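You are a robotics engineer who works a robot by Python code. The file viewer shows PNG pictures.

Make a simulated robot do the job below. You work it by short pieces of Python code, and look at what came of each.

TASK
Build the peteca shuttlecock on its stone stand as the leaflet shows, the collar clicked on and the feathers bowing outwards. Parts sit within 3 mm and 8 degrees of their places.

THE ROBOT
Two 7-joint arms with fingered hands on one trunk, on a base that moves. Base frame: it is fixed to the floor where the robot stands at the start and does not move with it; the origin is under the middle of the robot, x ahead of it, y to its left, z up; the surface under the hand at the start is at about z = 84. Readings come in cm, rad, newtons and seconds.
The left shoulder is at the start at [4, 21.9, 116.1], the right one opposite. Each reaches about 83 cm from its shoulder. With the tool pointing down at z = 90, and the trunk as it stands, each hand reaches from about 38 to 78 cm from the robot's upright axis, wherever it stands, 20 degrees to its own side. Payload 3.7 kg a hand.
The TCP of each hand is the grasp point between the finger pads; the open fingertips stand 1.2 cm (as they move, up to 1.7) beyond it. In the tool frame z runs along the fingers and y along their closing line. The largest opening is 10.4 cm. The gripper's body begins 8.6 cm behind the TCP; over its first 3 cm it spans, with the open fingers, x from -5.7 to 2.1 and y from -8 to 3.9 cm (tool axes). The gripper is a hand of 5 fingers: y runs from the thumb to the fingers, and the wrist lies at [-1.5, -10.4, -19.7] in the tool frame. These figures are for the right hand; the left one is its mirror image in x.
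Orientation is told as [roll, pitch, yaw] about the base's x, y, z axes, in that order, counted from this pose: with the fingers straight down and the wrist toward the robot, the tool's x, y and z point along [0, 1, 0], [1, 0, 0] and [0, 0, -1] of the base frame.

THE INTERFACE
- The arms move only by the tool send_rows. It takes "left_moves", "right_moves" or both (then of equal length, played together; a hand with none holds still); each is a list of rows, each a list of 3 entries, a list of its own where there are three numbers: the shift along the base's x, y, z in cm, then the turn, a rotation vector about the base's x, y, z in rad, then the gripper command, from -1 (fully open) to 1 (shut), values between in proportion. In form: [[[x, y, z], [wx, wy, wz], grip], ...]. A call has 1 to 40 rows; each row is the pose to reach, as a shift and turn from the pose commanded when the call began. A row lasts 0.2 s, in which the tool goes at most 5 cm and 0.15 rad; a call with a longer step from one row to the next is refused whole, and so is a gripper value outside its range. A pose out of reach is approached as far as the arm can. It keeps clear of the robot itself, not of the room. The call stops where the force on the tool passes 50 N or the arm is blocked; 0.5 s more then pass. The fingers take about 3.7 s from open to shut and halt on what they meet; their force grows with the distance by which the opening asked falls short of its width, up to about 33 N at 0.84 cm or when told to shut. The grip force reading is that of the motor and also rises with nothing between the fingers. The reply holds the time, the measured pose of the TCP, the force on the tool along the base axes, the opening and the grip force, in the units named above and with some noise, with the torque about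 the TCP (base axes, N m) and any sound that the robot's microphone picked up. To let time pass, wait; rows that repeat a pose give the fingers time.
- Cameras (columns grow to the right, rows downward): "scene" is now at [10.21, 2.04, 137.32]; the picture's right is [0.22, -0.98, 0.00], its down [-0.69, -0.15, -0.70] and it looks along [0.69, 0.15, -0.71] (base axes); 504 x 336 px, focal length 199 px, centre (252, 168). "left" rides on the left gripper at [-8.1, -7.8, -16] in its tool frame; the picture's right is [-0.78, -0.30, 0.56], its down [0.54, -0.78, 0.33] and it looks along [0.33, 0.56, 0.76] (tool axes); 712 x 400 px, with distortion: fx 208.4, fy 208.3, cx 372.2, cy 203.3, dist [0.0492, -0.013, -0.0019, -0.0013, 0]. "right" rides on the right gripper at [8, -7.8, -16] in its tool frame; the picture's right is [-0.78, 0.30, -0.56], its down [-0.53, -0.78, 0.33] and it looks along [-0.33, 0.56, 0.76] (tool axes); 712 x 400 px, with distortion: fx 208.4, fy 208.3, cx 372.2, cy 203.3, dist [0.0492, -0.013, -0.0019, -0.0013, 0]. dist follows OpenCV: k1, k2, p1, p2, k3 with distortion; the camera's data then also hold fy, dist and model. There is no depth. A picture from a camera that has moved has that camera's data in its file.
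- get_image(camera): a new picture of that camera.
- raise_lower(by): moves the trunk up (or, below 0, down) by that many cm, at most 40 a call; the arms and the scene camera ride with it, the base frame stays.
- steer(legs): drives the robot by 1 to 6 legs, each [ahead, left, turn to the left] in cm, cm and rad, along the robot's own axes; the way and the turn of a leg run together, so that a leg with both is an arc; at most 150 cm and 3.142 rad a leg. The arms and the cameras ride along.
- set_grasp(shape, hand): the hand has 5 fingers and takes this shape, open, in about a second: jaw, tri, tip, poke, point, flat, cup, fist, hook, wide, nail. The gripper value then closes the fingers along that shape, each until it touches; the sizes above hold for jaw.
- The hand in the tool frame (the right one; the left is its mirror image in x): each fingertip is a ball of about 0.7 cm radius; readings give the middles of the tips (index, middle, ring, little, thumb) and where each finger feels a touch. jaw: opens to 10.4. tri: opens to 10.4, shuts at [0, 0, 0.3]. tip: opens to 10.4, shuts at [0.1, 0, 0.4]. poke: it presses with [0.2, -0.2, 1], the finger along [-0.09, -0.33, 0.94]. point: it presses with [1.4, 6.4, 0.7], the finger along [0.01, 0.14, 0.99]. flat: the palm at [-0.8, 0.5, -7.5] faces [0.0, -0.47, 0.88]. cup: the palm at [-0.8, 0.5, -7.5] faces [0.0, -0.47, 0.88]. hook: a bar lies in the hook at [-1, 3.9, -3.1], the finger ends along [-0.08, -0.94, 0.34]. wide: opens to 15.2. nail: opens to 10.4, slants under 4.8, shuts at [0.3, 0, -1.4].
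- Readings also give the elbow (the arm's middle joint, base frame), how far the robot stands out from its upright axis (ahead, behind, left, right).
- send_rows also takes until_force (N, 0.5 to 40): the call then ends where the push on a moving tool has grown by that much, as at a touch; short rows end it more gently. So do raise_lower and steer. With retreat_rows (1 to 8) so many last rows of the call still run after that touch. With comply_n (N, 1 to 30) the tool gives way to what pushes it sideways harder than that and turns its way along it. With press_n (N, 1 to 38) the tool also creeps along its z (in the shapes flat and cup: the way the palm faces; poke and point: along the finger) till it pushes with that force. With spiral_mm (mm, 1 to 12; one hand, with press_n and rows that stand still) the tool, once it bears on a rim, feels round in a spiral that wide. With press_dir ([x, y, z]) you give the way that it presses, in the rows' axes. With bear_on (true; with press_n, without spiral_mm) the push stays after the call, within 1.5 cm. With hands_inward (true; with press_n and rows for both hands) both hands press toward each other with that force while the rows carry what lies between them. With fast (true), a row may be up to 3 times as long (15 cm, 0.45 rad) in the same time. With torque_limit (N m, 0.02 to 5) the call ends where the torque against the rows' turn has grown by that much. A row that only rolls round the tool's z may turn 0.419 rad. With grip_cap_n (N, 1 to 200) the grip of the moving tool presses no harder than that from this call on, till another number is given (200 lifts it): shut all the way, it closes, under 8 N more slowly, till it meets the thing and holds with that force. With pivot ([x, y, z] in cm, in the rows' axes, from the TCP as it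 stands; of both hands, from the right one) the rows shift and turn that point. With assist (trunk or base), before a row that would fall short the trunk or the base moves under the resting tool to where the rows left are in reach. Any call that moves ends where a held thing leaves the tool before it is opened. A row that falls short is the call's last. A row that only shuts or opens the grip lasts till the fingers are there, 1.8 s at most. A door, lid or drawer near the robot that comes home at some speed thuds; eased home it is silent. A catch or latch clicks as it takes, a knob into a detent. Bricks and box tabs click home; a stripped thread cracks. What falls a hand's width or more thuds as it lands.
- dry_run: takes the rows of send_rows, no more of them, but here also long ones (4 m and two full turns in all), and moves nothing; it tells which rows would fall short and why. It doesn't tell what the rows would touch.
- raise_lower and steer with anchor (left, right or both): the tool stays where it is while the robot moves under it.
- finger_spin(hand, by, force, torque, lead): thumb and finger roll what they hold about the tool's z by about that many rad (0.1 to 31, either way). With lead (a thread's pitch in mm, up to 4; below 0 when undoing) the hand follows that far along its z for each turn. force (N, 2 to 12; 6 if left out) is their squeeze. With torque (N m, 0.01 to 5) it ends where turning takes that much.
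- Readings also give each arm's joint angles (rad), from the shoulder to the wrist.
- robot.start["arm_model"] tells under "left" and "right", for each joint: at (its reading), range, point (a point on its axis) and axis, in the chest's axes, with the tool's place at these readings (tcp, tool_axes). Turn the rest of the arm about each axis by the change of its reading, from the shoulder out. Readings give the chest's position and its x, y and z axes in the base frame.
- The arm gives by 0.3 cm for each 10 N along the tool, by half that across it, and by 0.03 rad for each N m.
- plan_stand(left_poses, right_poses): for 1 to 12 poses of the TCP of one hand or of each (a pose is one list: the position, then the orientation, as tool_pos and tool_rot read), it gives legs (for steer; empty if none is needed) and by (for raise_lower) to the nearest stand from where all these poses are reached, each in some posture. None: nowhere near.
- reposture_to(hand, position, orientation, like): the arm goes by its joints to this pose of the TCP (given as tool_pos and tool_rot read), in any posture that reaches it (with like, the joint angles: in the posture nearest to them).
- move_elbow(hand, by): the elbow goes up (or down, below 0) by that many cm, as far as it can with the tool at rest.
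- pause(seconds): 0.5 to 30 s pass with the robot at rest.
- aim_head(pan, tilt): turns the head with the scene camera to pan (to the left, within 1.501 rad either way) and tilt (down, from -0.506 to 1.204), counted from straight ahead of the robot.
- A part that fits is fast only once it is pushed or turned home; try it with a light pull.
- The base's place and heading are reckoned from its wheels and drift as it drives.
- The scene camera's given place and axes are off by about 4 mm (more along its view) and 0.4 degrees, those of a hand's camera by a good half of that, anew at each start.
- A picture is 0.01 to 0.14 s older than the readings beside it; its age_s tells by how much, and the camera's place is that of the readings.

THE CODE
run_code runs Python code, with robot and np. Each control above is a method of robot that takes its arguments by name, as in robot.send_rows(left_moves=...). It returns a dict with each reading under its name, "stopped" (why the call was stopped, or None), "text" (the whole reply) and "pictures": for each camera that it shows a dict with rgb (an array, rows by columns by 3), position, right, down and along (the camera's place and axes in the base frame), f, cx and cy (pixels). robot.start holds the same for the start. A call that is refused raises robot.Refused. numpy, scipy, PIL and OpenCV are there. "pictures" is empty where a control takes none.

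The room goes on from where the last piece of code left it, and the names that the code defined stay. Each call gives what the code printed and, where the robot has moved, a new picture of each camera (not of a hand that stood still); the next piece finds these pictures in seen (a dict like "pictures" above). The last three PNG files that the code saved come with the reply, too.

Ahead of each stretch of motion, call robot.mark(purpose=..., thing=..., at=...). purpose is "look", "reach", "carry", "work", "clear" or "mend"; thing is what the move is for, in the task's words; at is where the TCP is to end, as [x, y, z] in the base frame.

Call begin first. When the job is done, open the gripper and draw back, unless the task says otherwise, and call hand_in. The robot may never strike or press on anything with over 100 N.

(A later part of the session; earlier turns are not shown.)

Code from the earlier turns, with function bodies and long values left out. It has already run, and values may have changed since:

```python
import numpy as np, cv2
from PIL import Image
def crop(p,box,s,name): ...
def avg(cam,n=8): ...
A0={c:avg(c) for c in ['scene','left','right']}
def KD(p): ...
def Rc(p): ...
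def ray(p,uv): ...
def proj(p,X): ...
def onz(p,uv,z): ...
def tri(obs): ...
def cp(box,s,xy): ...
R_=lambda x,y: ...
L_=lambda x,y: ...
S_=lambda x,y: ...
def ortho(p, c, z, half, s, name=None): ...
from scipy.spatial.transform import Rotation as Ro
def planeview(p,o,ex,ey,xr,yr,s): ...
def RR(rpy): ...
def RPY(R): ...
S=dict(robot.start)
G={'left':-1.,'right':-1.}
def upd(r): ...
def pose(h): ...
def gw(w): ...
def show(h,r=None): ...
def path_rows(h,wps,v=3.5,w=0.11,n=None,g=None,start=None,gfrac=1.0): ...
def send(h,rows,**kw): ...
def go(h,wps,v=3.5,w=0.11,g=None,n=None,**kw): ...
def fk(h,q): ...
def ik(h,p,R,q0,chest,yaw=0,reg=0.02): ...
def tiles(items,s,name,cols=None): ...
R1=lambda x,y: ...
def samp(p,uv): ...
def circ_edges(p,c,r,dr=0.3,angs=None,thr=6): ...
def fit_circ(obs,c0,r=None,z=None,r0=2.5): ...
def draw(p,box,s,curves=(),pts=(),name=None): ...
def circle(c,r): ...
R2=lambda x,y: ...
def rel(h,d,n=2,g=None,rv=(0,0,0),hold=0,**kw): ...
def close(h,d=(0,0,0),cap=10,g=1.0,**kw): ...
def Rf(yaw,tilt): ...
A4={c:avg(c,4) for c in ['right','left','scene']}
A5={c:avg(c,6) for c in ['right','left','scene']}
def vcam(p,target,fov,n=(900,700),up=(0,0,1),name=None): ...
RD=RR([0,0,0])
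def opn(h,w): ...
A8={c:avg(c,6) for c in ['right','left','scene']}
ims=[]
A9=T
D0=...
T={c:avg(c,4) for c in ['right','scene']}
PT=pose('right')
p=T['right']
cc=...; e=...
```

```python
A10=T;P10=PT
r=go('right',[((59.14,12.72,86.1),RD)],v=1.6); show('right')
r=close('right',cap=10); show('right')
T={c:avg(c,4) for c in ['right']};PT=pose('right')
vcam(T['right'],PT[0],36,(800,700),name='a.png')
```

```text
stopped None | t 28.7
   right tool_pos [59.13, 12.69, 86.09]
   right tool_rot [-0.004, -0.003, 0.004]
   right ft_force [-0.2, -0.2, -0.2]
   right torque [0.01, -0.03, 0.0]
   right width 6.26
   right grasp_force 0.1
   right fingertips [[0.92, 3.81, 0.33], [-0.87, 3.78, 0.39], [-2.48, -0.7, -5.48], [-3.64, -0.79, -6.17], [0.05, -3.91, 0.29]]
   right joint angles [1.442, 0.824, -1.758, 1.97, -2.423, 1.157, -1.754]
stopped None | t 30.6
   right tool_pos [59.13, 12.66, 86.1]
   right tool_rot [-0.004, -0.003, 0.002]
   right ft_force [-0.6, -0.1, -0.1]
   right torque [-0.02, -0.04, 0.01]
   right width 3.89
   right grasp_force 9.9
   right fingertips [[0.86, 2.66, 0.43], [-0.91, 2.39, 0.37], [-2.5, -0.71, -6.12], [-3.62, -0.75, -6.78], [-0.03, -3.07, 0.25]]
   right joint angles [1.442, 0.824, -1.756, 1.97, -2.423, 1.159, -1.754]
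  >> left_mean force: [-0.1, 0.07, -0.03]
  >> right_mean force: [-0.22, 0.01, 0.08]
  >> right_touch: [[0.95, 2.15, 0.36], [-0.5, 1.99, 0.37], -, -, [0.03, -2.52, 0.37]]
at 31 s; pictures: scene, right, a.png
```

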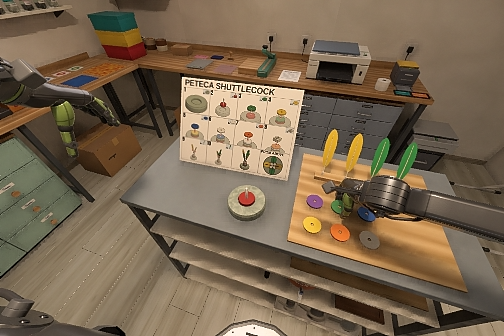

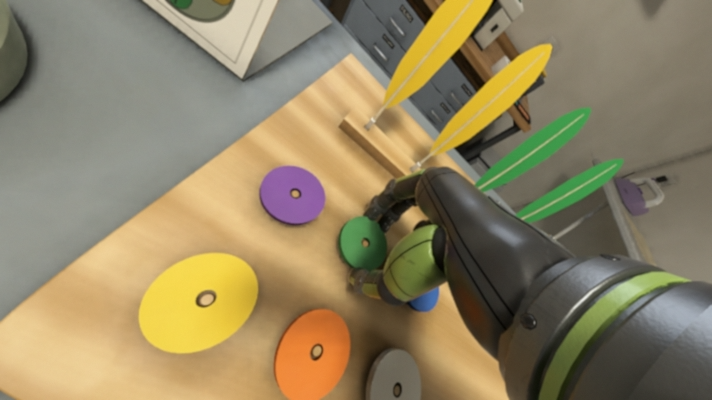

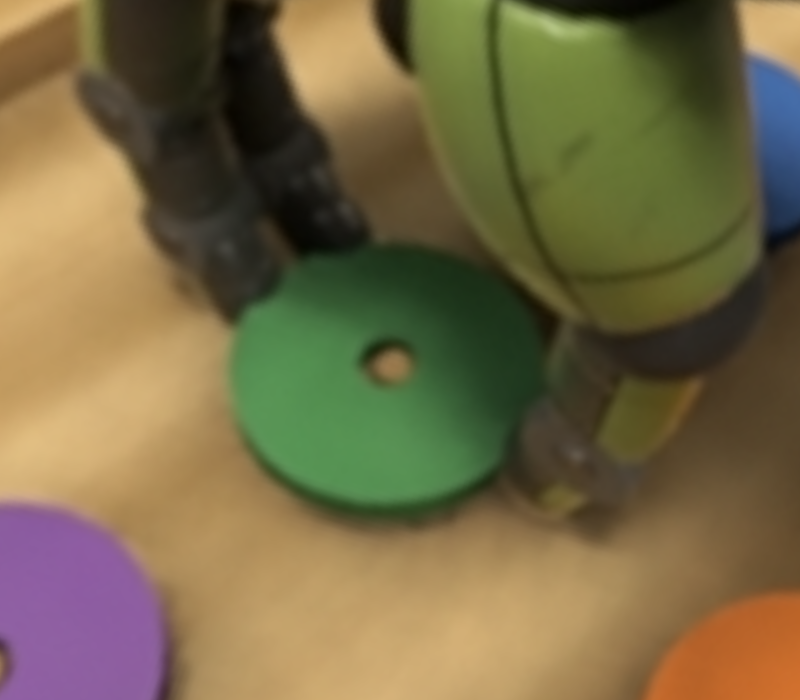

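```python
robot.mark(purpose='carry',thing='green disc',at=[54.9,40.9,88.7])
pp=pose('right')[0]
r=go('right',[(pp+[0,0,2],RD),((58.2,18,93.5),None),((55.2,37.5,95),None),((54.9,40.9,93.3),None)],v=3.6); show('right')
def fit_stand(p,z=86.8,c0=(54.9,41.05),angs=range(15,165,3)):
    c0=np.r_[c0,z]
    for it in range(2):
        e=circ_edges(p,c0,5.73,dr=.18 if it else .28,angs=angs,thr=3); f=fit_circ([(p,e)],c0,z=z,r=5.73); c0=f[0]
    return f
def fit_held(p,P,zt=0.2):
    c=P[0]+P[1]@np.array([0.15,0,zt]); z=c[2]
    for it in range(2):
        e=circ_edges(p,c,2.5,dr=.14 if it else .25,angs=list(range(35,150,5))+list(range(-140,-30,5))); f=fit_circ([(p,e)],c,z=z); c=f[0]
    f2=fit_circ([(p,e)],c,r=2.5)
    e=circ_edges(p,c,0.48,dr=.2,angs=range(0,360,12),thr=3); h=fit_circ([(p,e)],c,z=z,r0=.48)
    return f,f2,h
T={c:avg(c,5) for c in ['right','left','scene']};PT=pose('right')
print(fit_stand(T['right'])); print(fit_held(T['right'],PT))
p=A9['right'];print('A9',fit_stand(p)); c=np.array([54.9,41.05,87.65]);e=circ_edges(p,c,2.5,dr=.2);print(fit_circ([(p,e)],c,r=2.5),fit_circ([(p,e)],c,z=87.6))
Image.fromarray(np.hstack([vcam(T['right'],(55,41,91),34,(500,600))['rgb'],vcam(T['left'],(55,41.4,91),16,(500,600))['rgb'],vcam(T['scene'],(54.6,41,90),13,(500,600))['rgb']])).save('a.png')
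```

```text
stopped None | t 33.3
   right tool_pos [54.96, 41.08, 93.29]
   right tool_rot [0.0, 0.001, 0.005]
   right ft_force [0.1, -0.1, -0.4]
   right torque [-0.01, -0.01, 0.03]
   right width 3.85
   right grasp_force 10.0
   right fingertips [[0.86, 2.66, 0.43], [-0.91, 2.39, 0.37], [-2.56, -0.42, -6.58], [-3.72, -0.62, -7.06], [0.14, -3.09, 0.32]]
   right joint angles [1.555, -0.012, -1.649, 1.639, -2.236, 1.555, -1.459]
  >> right_touch: [[0.9, 2.2, 0.42], [-0.49, 2.02, 0.43], -, -, [0.09, -2.47, 0.27]]
(array([54.88, 41.03, 86.8 ]), 5.73, 0.007)
((array([54.86, 41.35, 93.09]), 2.506, 0.012), (array([54.84, 41.37, 93.13]), 2.5, 0.012), (array([54.88, 41.34, 93.09]), 0.43, 0.009))
A9 (array([54.87, 40.94, 86.8 ]), 5.73, 0.009)
(array([54.87, 40.85, 87.52]), 2.5, 0.016) (array([54.84, 40.88, 87.6 ]), 2.488, 0.016)
at 33 s; pictures: scene, right, a.png
```

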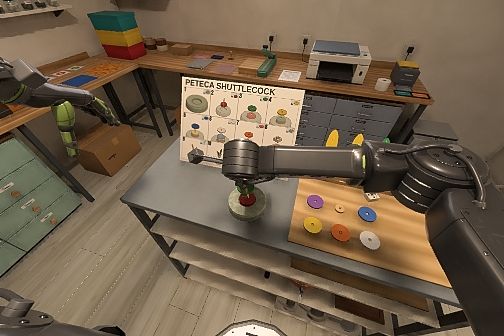

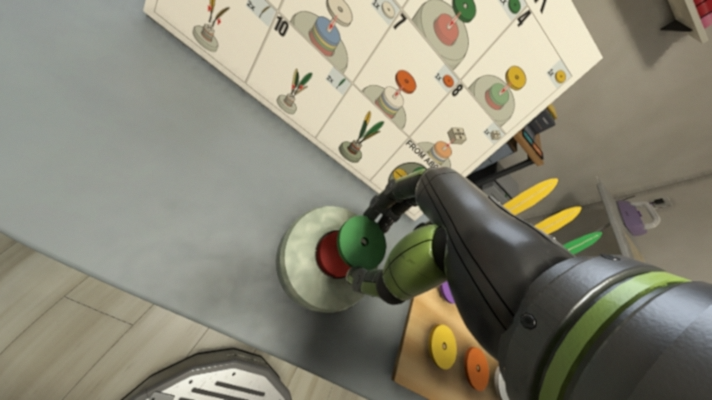

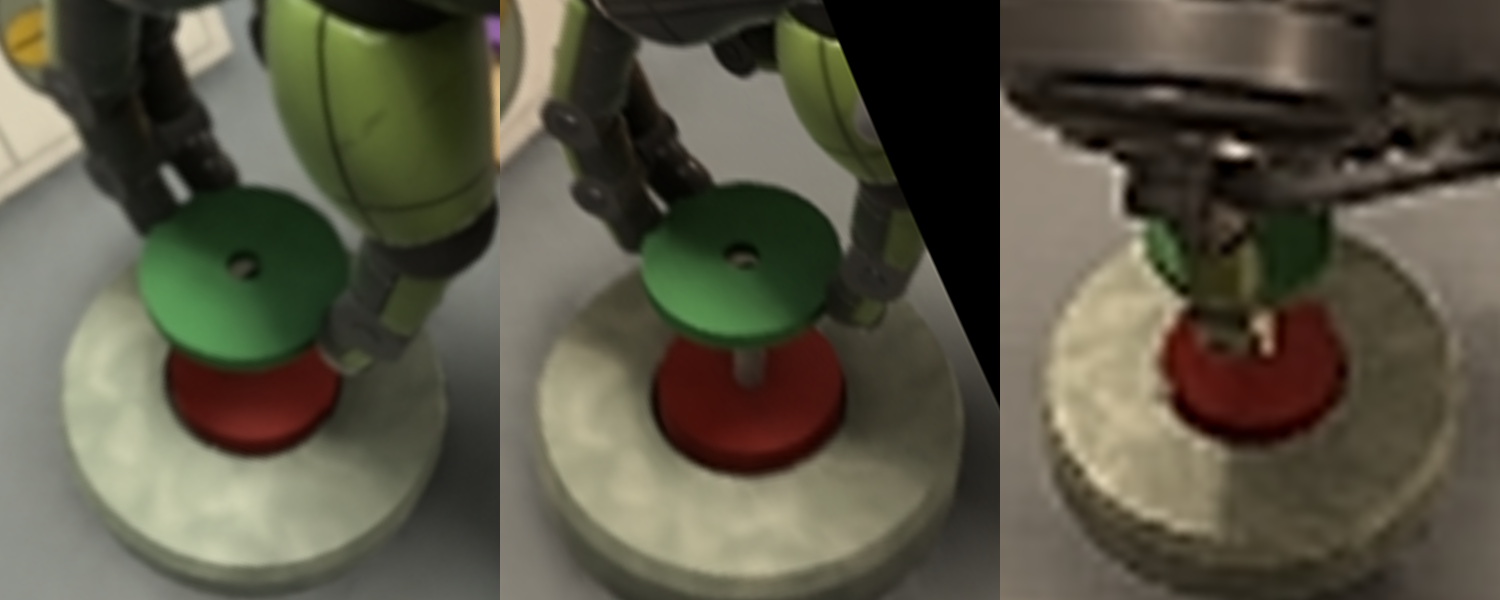

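```python
def slide(h,dxy,dz,step=0.4,uf=3,first=0.15,**kw):
    zs=np.r_[first,first+.1,np.arange(first+.1+step,dz,step),dz]
    return send(h,[[[float(dxy[0]),float(dxy[1]),-float(z)],[0,0,0],G[h]] for z in zs],until_force=uf,**kw)
def look3(z=89,name='a.png',n=4):
    T={c:avg(c,n) for c in ['right','left','scene']}
    Image.fromarray(np.hstack([vcam(T['right'],(55,41,z),34,(500,600))['rgb'],vcam(T['left'],(55,41.4,z),16,(500,600))['rgb'],vcam(T['scene'],(54.6,41,z),13,(500,600))['rgb']])).save(name)
    T['P']=pose('right');T['PL']=pose('left');return T
r=slide('right',(0,-0.4),4.6); show('right'); T=look3()
```

```text
stopped stopped in row 5 (right hand): the force on the tool changed by as much as was asked; the commanded pose now lies on the row's line, as far along as the tool got | t 34.9
   right tool_pos [55.02, 40.48, 92.4]
   right tool_rot [0.0, 0.001, 0.005]
   right ft_force [1.1, 0.2, -0.4]
   right torque [0.03, 0.01, -0.02]
   right width 3.92
   right grasp_force 9.5
   right fingertips [[0.86, 2.66, 0.43], [-0.88, 2.28, 0.48], [-2.56, -0.42, -6.58], [-3.72, -0.62, -7.06], [0.14, -3.09, 0.32]]
   right joint angles [1.545, 0.002, -1.663, 1.649, -2.25, 1.543, -1.45]
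  >> right_touch: [[0.84, 2.24, 0.4], [-0.48, 1.9, 0.38], -, -, [0.16, -2.62, 0.25]]
at 35 s; pictures: scene, right, a.png
```

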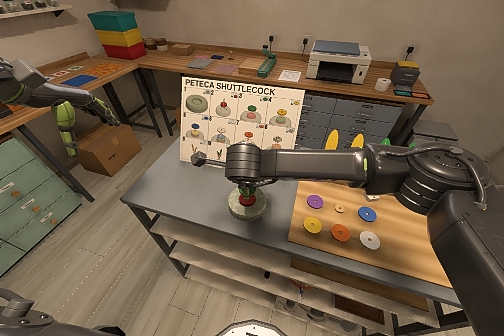

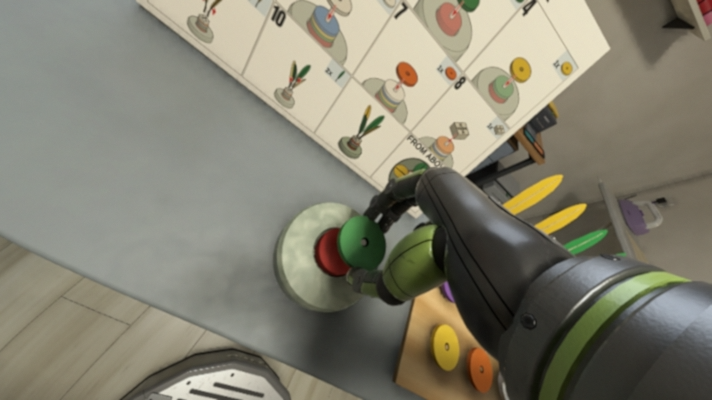

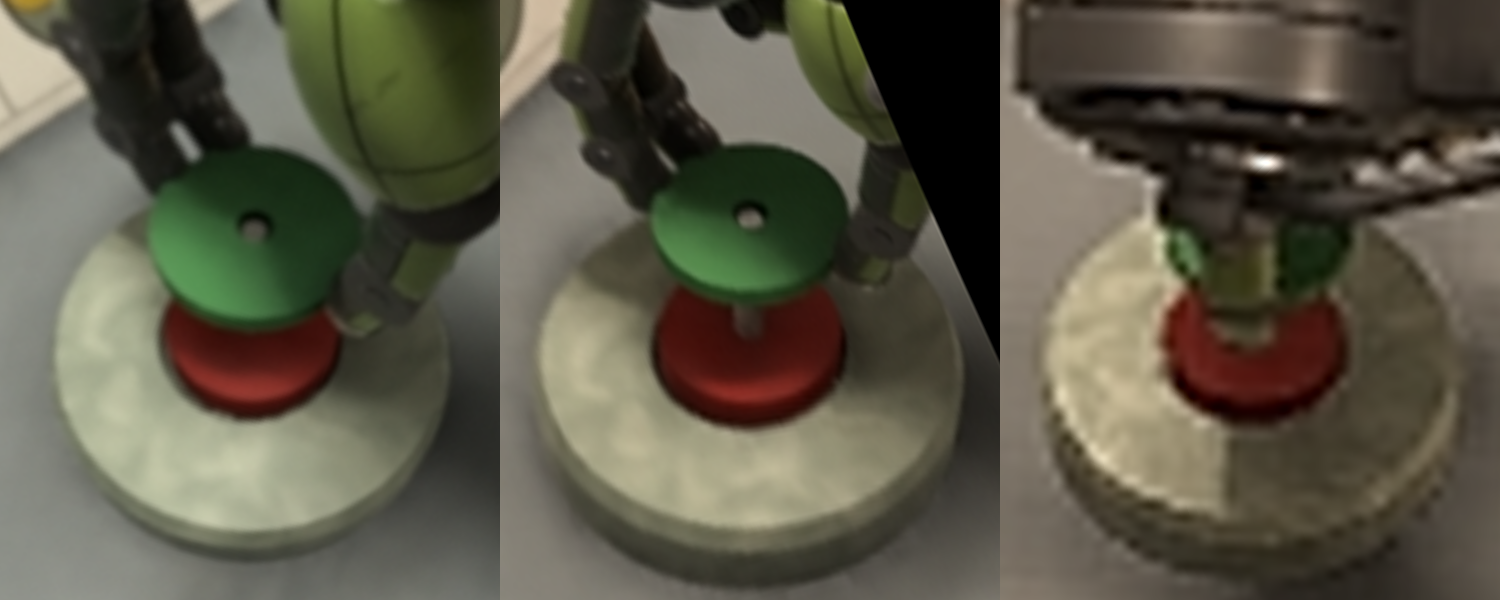

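```python
st=fit_stand(T['right']);hd=fit_held(T['right'],T['P']);print(st,hd)
PINOFF=np.array([-0.01,-0.07]); d=st[0][:2]+PINOFF-hd[0][0][:2];print(d)
r=slide('right',np.clip(d,-.25,.25),4.0,step=.5,uf=4); show('right'); T=look3(88)
```

```text
(array([55.01, 41.01, 86.8 ]), 5.73, 0.009) ((array([55.08, 40.75, 92.2 ]), 2.497, 0.013), (array([55.09, 40.74, 92.18]), 2.5, 0.013), (array([55.11, 40.83, 92.2 ]), 0.376, 0.023))
[-0.08  0.18]
stopped None | t 37.3
   right tool_pos [54.86, 40.74, 88.56]
   right tool_rot [0.0, 0.001, 0.005]
   right ft_force [-0.3, 0.4, 0.3]
   right torque [0.0, -0.01, 0.0]
   right width 3.91
   right grasp_force 9.3
   right fingertips [[0.86, 2.66, 0.43], [-0.88, 2.28, 0.48], [-2.56, -0.42, -6.58], [-3.72, -0.62, -7.06], [0.14, -3.09, 0.32]]
   right joint angles [1.485, -0.012, -1.728, 1.623, -2.314, 1.492, -1.415]
  >> right_touch: [[0.92, 2.18, 0.51], [-0.54, 1.9, 0.42], -, -, [0.07, -2.51, 0.35]]
at 37 s; pictures: scene, right, a.png
```

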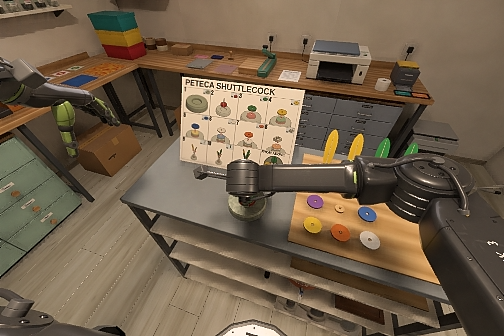

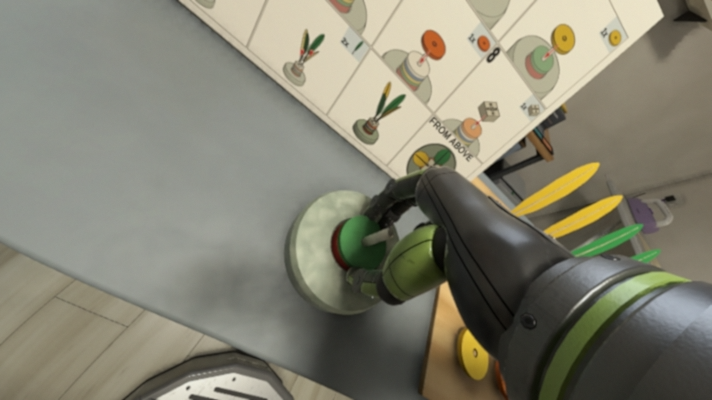

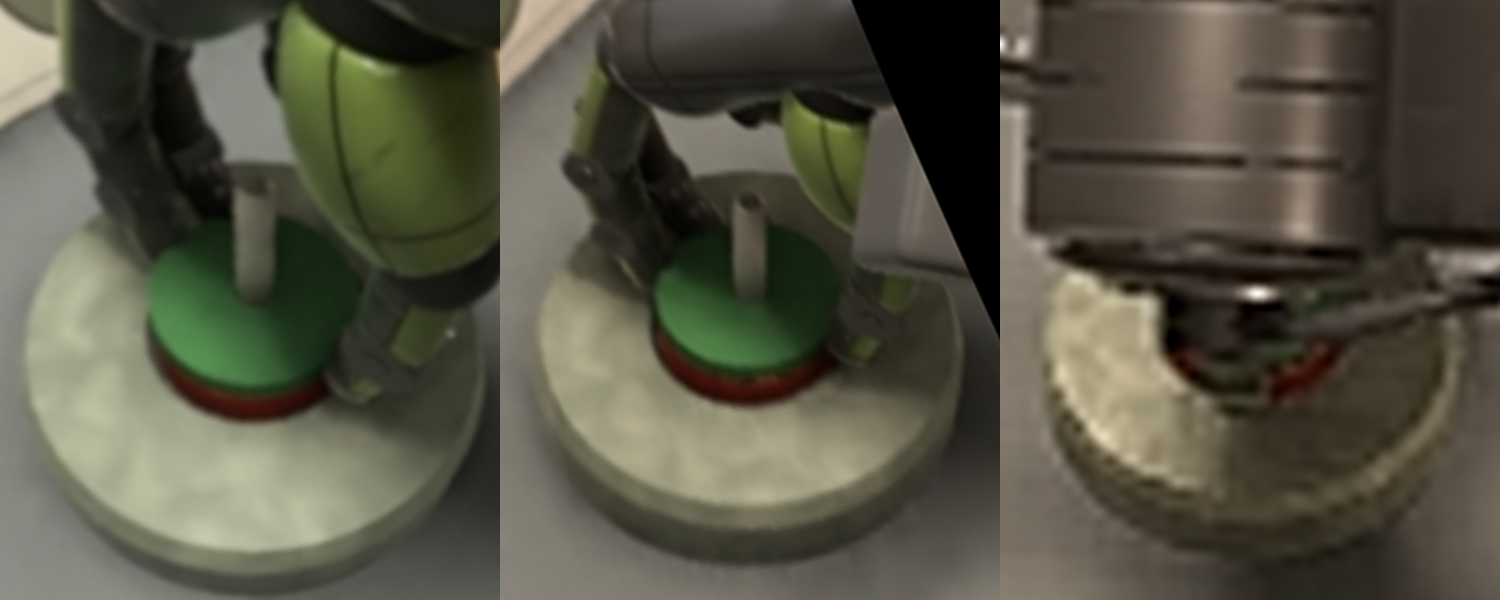

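```python
CMD={h:pose(h) for h in ['left','right']}
def send(h,rows,**kw):
    p0,Ra=CMD[h]
    r=upd(robot.send_rows(**{h+'_moves':rows},**kw)); G[h]=rows[-1][2]
    pm,Rm=pose(h)
    if r['stopped'] is None and 'press_n' not in kw and 'comply_n' not in kw and 'pivot' not in kw:
        p=p0+rows[-1][0]; R=Ro.from_rotvec(rows[-1][1]).as_matrix()@Ra; k=0.25 if np.linalg.norm(rows[-1][0])>1 else 0
        if np.linalg.norm(pm-p)>0.6: print('!! off by',pm-p)
        CMD[h]=(p+k*(pm-p),Ro.from_rotvec(k*Ro.from_matrix(Rm@R.T).as_rotvec()).as_matrix()@R)
    else: CMD[h]=(pm,Rm)
    return r
def go(h,wps,v=3.5,w=0.11,g=None,n=None,**kw): return send(h,path_rows(h,wps,v,w,n,g,start=CMD[h]),**kw)
def brief(h='right'): print(S['stopped'],S['clock'],S[h+'_tool_pos'],S[h+'_tool_rot'],'F',S[h+'_ft_force'],'w',S[h+'_width'],[l for l in S['text'].split('\n') if h+'_touch' in l or 'sound' in l.lower()])
def fit_disc(p,c,z):
    cc=np.r_[c[:2],z]
    for it in range(3):
        e=circ_edges(p,cc,2.5,dr=[.45,.25,.15][it]); f=fit_circ([(p,e)],cc,z=z); cc=f[0]
    return f,fit_circ([(p,e)],cc,r=2.5)
def to_disc(name,prev,xy,z):
    robot.mark(purpose='clear',thing=prev,at=[54.9,40.7,94.5])
    opn('right',6.2); brief()
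    robot.mark(purpose='reach',thing=name,at=[xy[0],xy[1]-.2,86.1])
    go('right',[((54.9,40.5,94.3),RD),((54+.3*(xy[0]-54),33,95),None),((xy[0],xy[1]+.8,92),None),((xy[0],xy[1]-.2,88.6),None)],v=3.6); brief()
    T={c:avg(c,4) for c in ['right','left']};T['P']=pose('right')
    print(fit_disc(T['right'],xy,z))
    Image.fromarray(np.hstack([vcam(T['right'],(*xy,86),36,(600,600))['rgb'],vcam(T['left'],(55,41.4,89),13,(600,600))['rgb']])).save('a.png')
    return T
T=to_disc('yellow disc','green disc',(51.15,21.0),85.8); A11=T
```

```text
None 38.6 [54.85, 40.71, 88.52] [0.0, 0.001, 0.005] F [0.1, -0.5, -0.9] w 6.28 []
None 41.1 [51.15, 20.8, 88.63] [0.002, 0.001, -0.006] F [0.5, 0.1, -0.8] w 6.27 []
((array([51.29, 21.04, 85.8 ]), 2.534, 0.011), (array([51.18, 21.15, 86.05]), 2.5, 0.011))
at 41 s; pictures: scene, right, a.png
```

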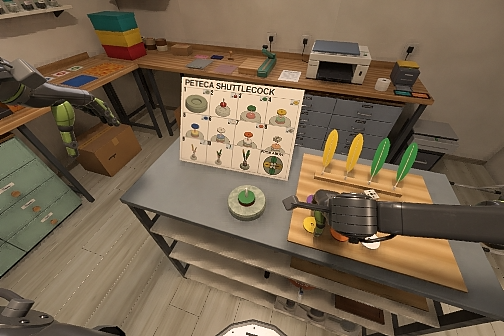

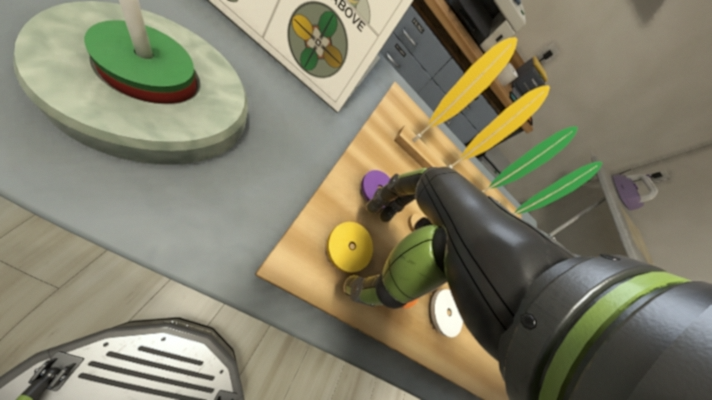

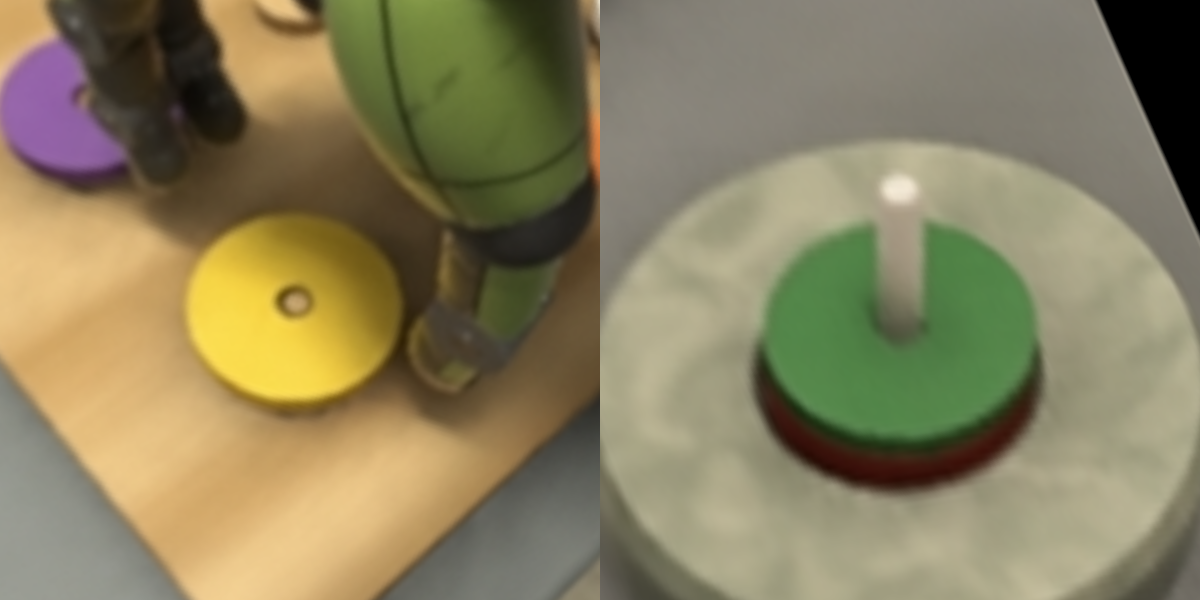

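```python
def pick_disc(name,xy,zend,z=86.1):
    go('right',[((xy[0]+.04,xy[1]-.2,z),RD)],v=1.6); brief()
    close('right',cap=8); brief()
    if not 3.5<S['right_width']<4.8: print('bad grip'); return
    T={c:avg(c,3) for c in ['right']};P=pose('right'); hd=fit_held(T['right'],P,zt=.25); off=hd[0][0]-P[0]; print(hd,off)
    tgt=np.array([54.9,40.97])-np.clip(off[:2],-.5,.5)
    robot.mark(purpose='carry',thing=name,at=[float(tgt[0]),float(tgt[1]),zend])
    pp=CMD['right'][0]; e=np.r_[tgt,93.2]
    go('right',[(pp+[0,0,2],RD),(np.r_[(pp+.25*(e-pp))[:2],93.5],None),(np.r_[(pp+.9*(e-pp))[:2],95],None),(e,None)],v=3.6); brief()
    T=look3(91); T['d']=align(T); return T
def align(T):
    st=fit_stand(T['right']);hd=fit_held(T['right'],T['P'],zt=.25);print(st,hd)
    d=st[0][:2]+PINOFF-hd[0][0][:2]; lag=(T['P'][0]-CMD['right'][0])[:2]; print('need',d,'lag',lag); return d+.5*lag
T=pick_disc('yellow disc',(51.25,21.08),89.1)
```

```text
None 42.4 [51.32, 20.84, 86.14] [0.002, 0.001, -0.006] F [0.7, 0.1, 0.6] w 6.27 []
None 44.1 [51.34, 20.8, 86.14] [0.002, 0.001, -0.006] F [-0.2, 0.4, -0.7] w 4.09 ['right_touch: [[0.93, 2.21, 0.35], [-0.5, 2.0, 0.45], -, -, [-0.1, -2.67, 0.25]]']
((array([51.24, 21.01, 85.89]), 2.55, 0.014), (array([51.08, 21.17, 86.21]), 2.5, 0.013), (array([51.22, 21.  , 85.89]), 0.443, 0.013)) [-0.1   0.21 -0.25]
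None 46.5 [55.04, 40.86, 93.15] [0.001, -0.004, -0.005] F [-0.7, 0.9, 0.6] w 3.91 ['right_touch: [[0.86, 2.16, 0.39], [-0.45, 2.01, 0.38], -, -, [0.0, -2.6, 0.22]]']
(array([54.81, 41.05, 86.8 ]), 5.73, 0.008) ((array([54.9 , 40.96, 92.9 ]), 2.537, 0.01), (array([54.78, 41.08, 93.14]), 2.5, 0.01), (array([54.89, 40.94, 92.9 ]), 0.439, 0.005))
need [-0.1   0.02] lag [0.03 0.08]
at 47 s; pictures: scene, right, a.png
```

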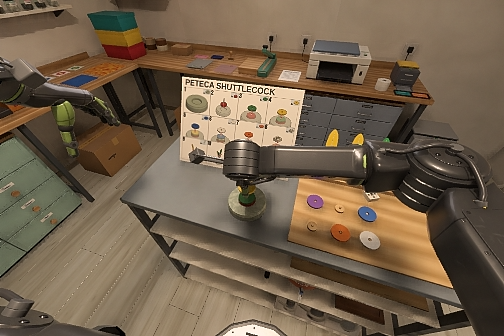

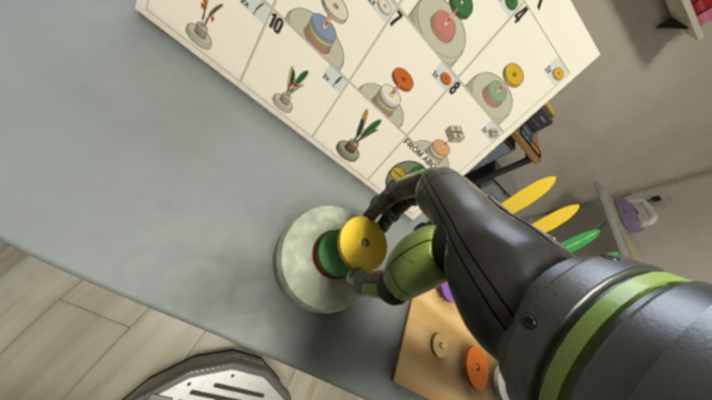

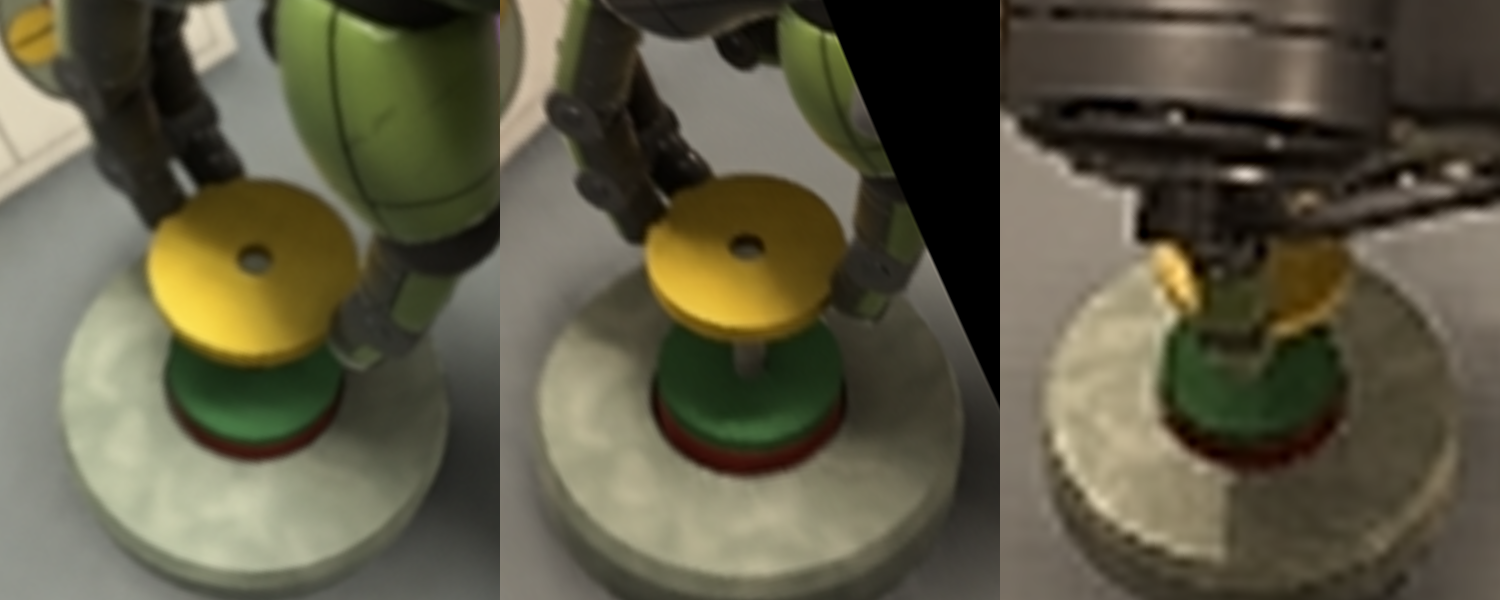

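```python
r=slide('right',(-0.05,0.02),CMD['right'][0][2]-89.05,step=.5,uf=4,first=.25); brief(); T=look3(89)
```

```text
None 48.8 [55.0, 40.67, 89.21] [0.002, -0.004, -0.005] F [0.5, -0.1, 1.1] w 3.91 ['right_touch: [[0.94, 2.15, 0.41], [-0.43, 1.99, 0.43], -, -, [0.11, -2.68, 0.27]]']
at 49 s; pictures: scene, right, a.png
```

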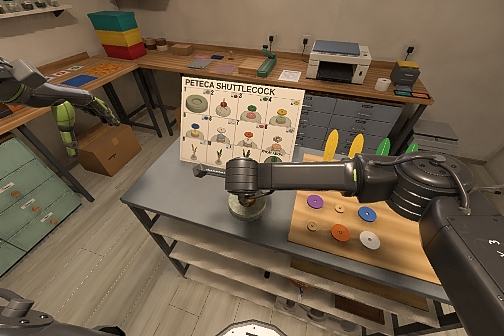

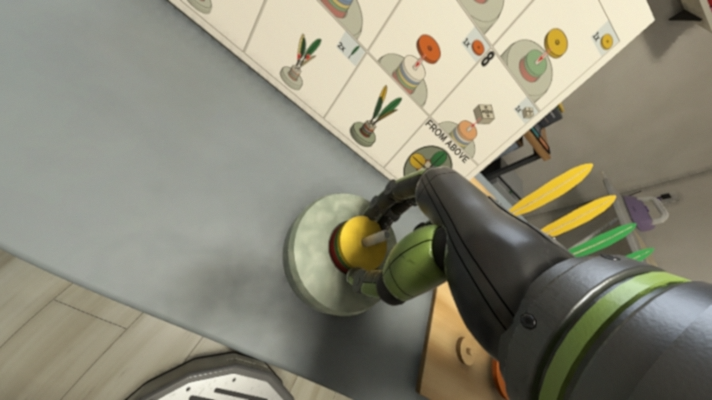

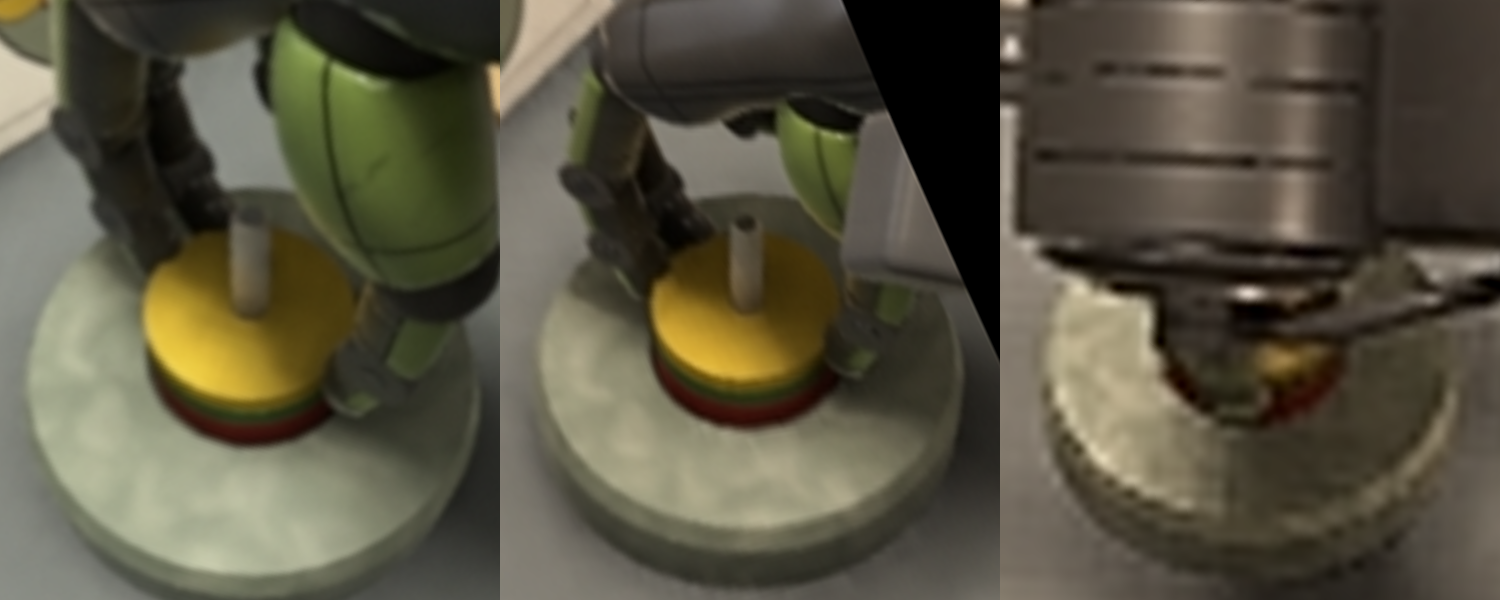

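```python
T=to_disc('blue disc','yellow disc',(58.5,5.25),85.85); A12=T
```

```text
None 50.1 [55.0, 40.67, 89.2] [0.001, -0.004, -0.005] F [0.3, -0.2, -0.1] w 6.36 []
None 53.4 [58.44, 5.06, 88.62] [0.001, -0.001, 0.002] F [0.6, -0.3, -0.1] w 6.31 []
((array([58.57,  5.24, 85.85]), 2.521, 0.012), (array([58.5 ,  5.3 , 86.01]), 2.5, 0.012))
at 53 s; pictures: scene, right, a.png
```

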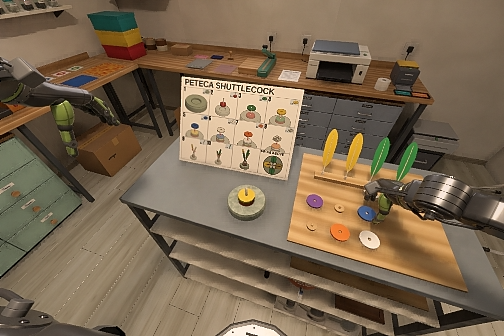

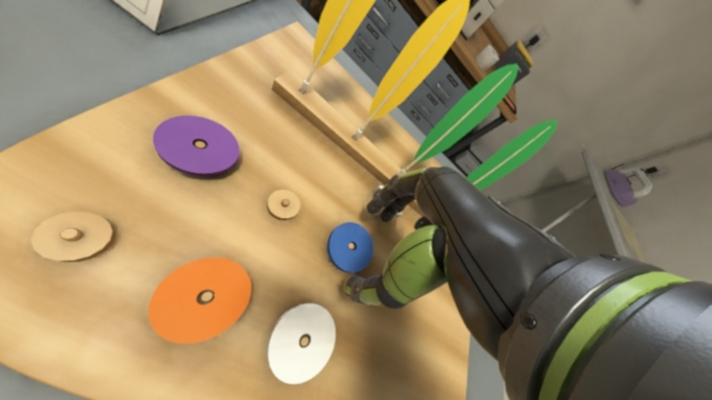

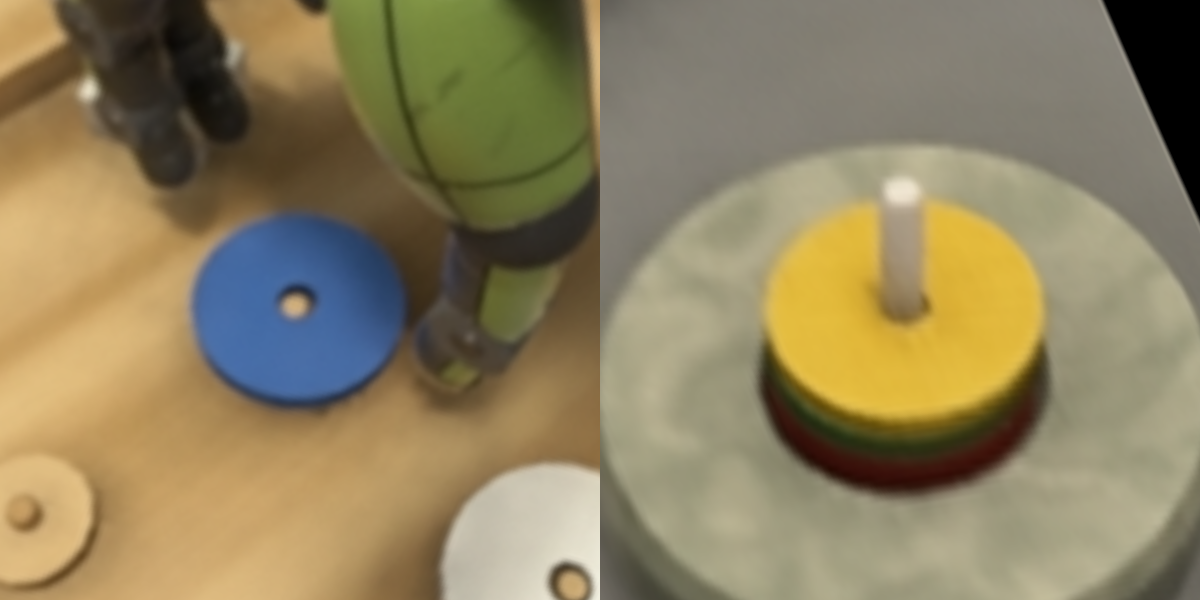

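```python
T=pick_disc('blue disc',(58.52,5.26),89.75)
```

```text
None 54.7 [58.55, 4.99, 86.24] [0.001, -0.003, 0.002] F [0.0, 0.2, 1.0] w 6.31 ['right_touch: [-, [-1.08, 5.3, -0.14], -, -, -]']
None 56.6 [58.54, 5.12, 86.2] [0.001, 0.001, 0.001] F [-0.7, -0.5, -0.4] w 3.85 ['right_touch: [[0.97, 2.02, 0.38], [-0.68, 1.76, 0.33], -, -, [0.03, -2.58, 0.32]]']
((array([58.43,  5.28, 85.95]), 2.529, 0.013), (array([58.34,  5.37, 86.13]), 2.5, 0.013), (array([58.44,  5.29, 85.95]), 0.32, 0.005)) [-0.11  0.16 -0.25]
None 59.7 [54.96, 40.92, 93.19] [-0.001, 0.001, 0.001] F [0.3, 0.0, 0.0] w 3.83 ['right_touch: [[0.97, 2.05, 0.43], [-0.56, 1.76, 0.36], -, -, [0.02, -2.63, 0.32]]']
(array([54.92, 41.01, 86.8 ]), 5.73, 0.008) ((array([54.89, 41.2 , 92.94]), 2.507, 0.009), (array([54.87, 41.22, 92.98]), 2.5, 0.009), (array([54.93, 41.16, 92.94]), 0.423, 0.009))
need [ 0.02 -0.25] lag [-0.04  0.09]
at 60 s; pictures: scene, right, a.png
```

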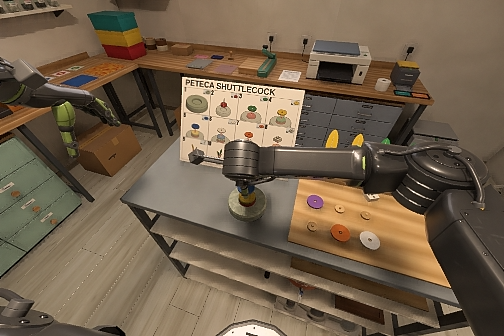

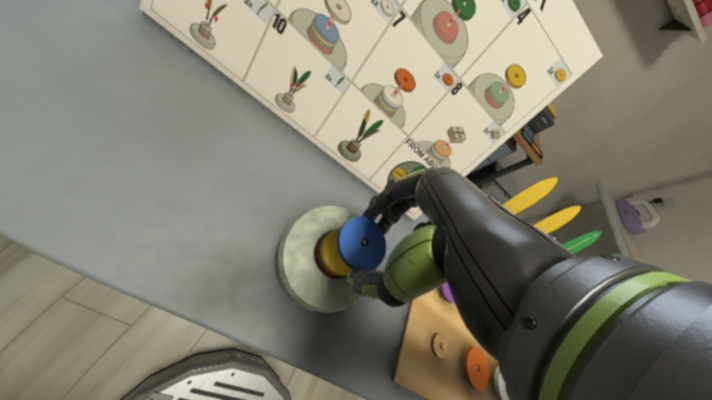

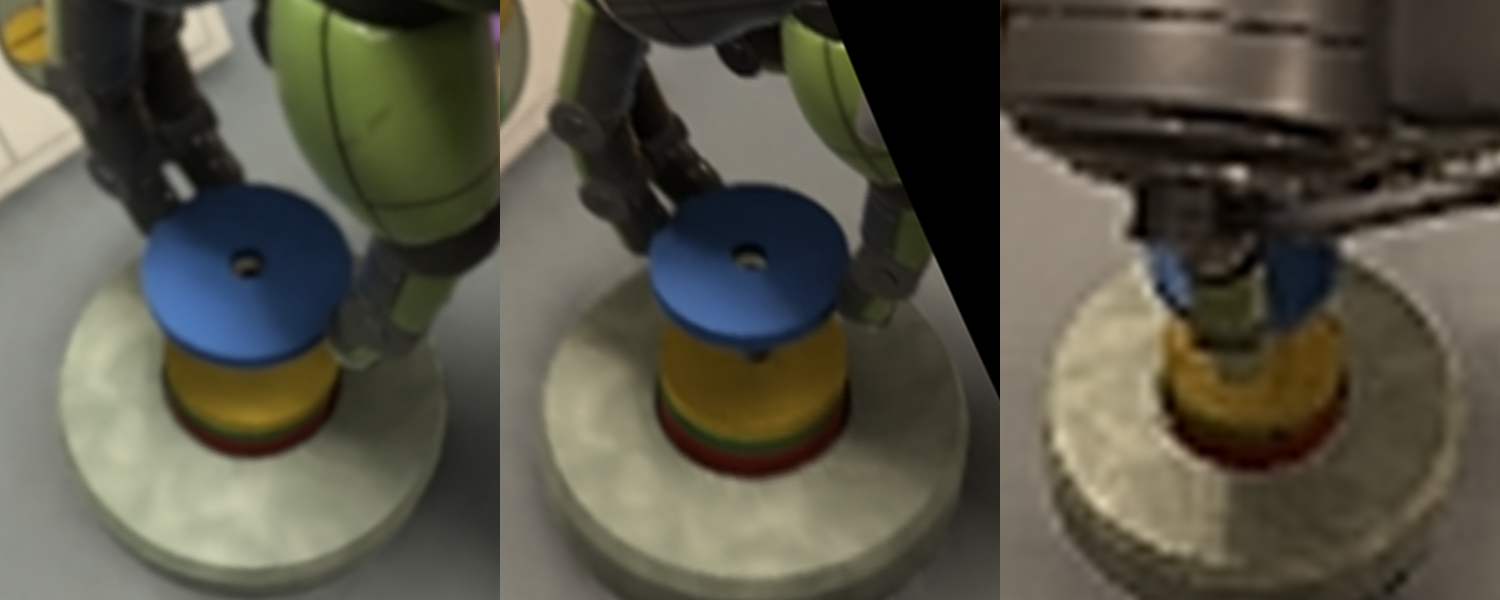

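```python
r=slide('right',(0.0,-0.1),CMD['right'][0][2]-89.7,step=.5,uf=4,first=.25); brief(); T=look3(89)
```

```text
None 61.9 [55.06, 40.69, 89.58] [0.001, -0.001, 0.002] F [0.2, 0.0, 1.0] w 3.83 ['right_touch: [[0.95, 2.06, 0.35], [-0.61, 1.9, 0.37], -, -, [-0.06, -2.59, 0.22]]']
at 62 s; pictures: scene, right, a.png
```

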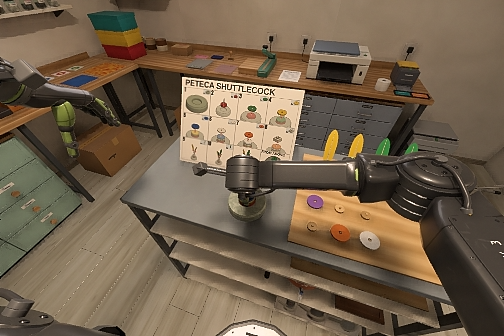

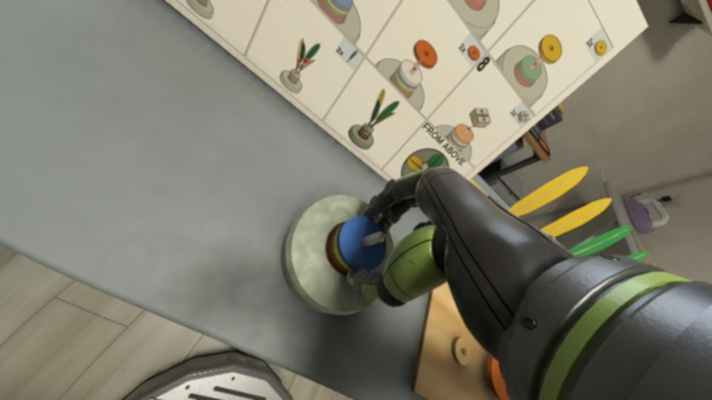

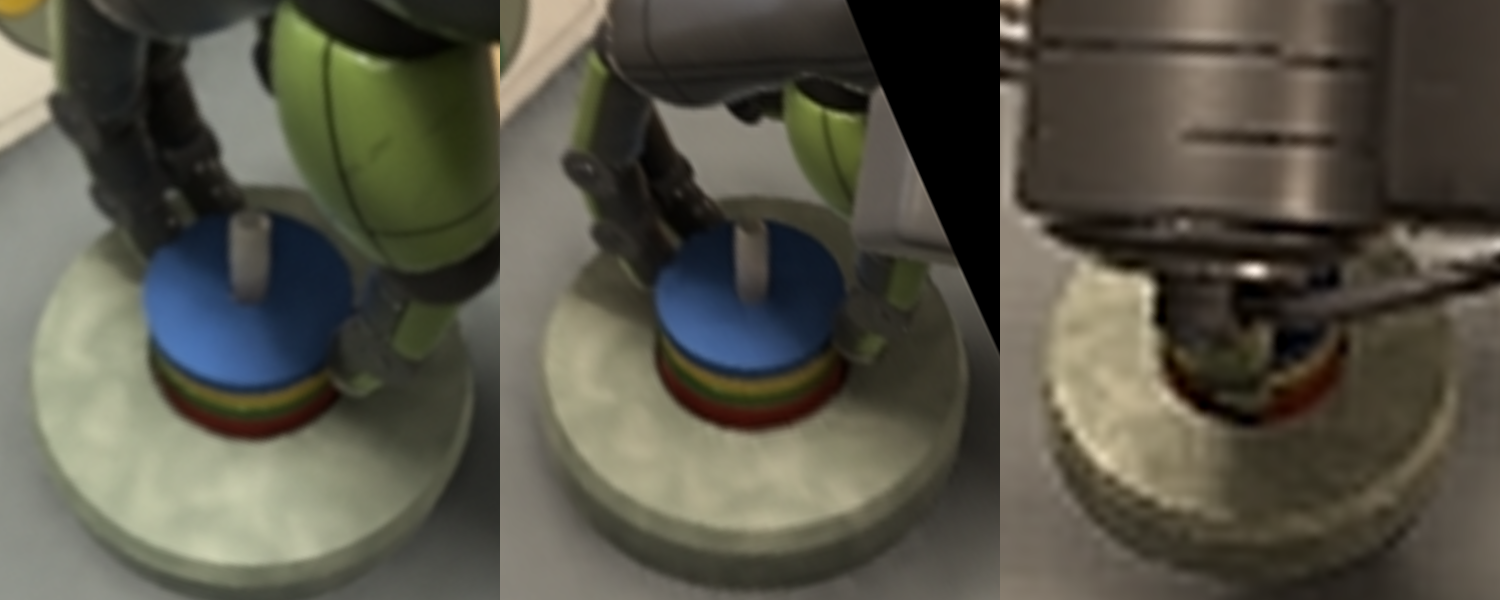

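```python
T=to_disc('white disc','blue disc',(50.05,6.0),85.85); A13=T
```

```text
None 63.2 [54.92, 40.78, 89.65] [0.001, 0.001, 0.001] F [-0.3, -0.4, -0.7] w 6.3 []
None 66.4 [50.07, 5.81, 88.58] [0.001, 0.001, 0.002] F [0.0, -0.6, -1.0] w 6.3 []
((array([50.08,  6.01, 85.85]), 2.54, 0.005), (array([49.95,  6.14, 86.15]), 2.5, 0.005))
at 66 s; pictures: scene, right, a.png
```

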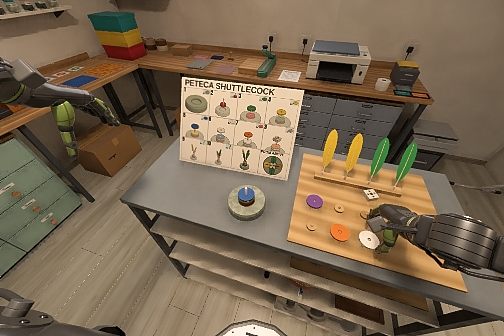

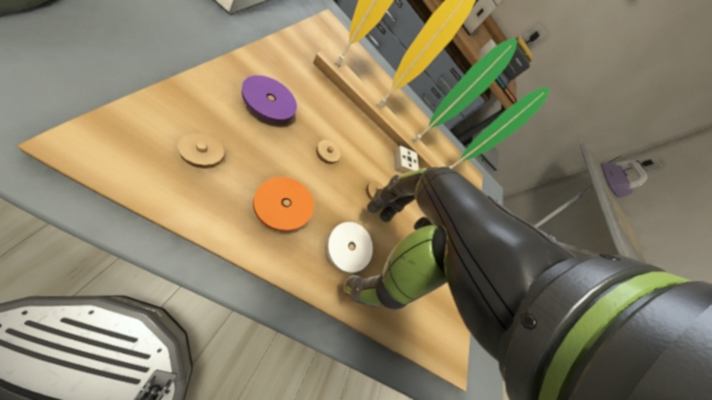

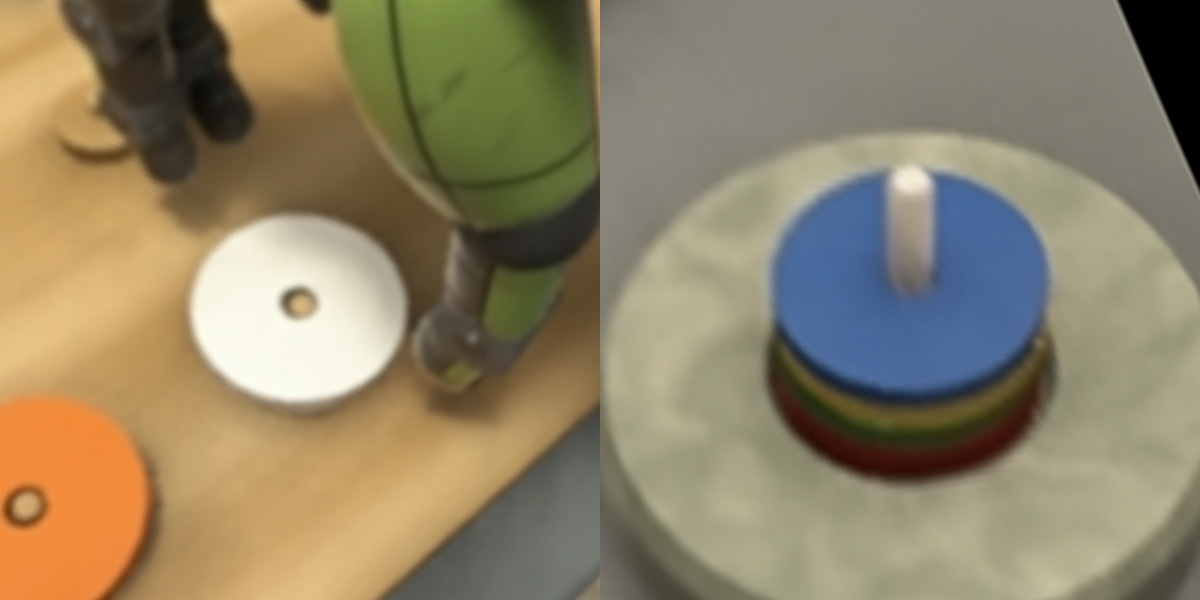

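```python
T=pick_disc('white disc',(50.05,6.04),90.3)
```

```text
None 67.5 [50.02, 5.86, 86.03] [0.001, 0.001, 0.001] F [0.1, 0.4, -0.1] w 6.3 []
None 69.2 [50.02, 5.85, 86.07] [0.001, 0.001, 0.001] F [0.4, -0.1, 0.1] w 4.17 ['right_touch: [[0.93, 2.27, 0.38], [-0.5, 2.21, 0.47], -, -, [-0.03, -2.54, 0.25]]']
((array([50.19,  5.92, 85.82]), 2.584, 0.01), (array([49.93,  6.18, 86.35]), 2.5, 0.009), (array([50.17,  5.92, 85.82]), 0.444, 0.005)) [ 0.17  0.07 -0.25]
None 72.3 [54.63, 40.87, 93.22] [-0.001, 0.001, 0.001] F [0.8, 0.6, -0.4] w 4.03 ['right_touch: [[0.91, 2.24, 0.5], [-0.49, 2.06, 0.45], -, -, [-0.03, -2.51, 0.31]]']
(array([54.98, 41.01, 86.8 ]), 5.73, 0.008) ((array([54.87, 41.05, 92.97]), 2.543, 0.007), (array([54.73, 41.18, 93.24]), 2.5, 0.007), (array([54.88, 41.01, 92.97]), 0.407, 0.009))
need [ 0.1  -0.12] lag [-0.08 -0.02]
at 72 s; pictures: scene, right, a.png
```

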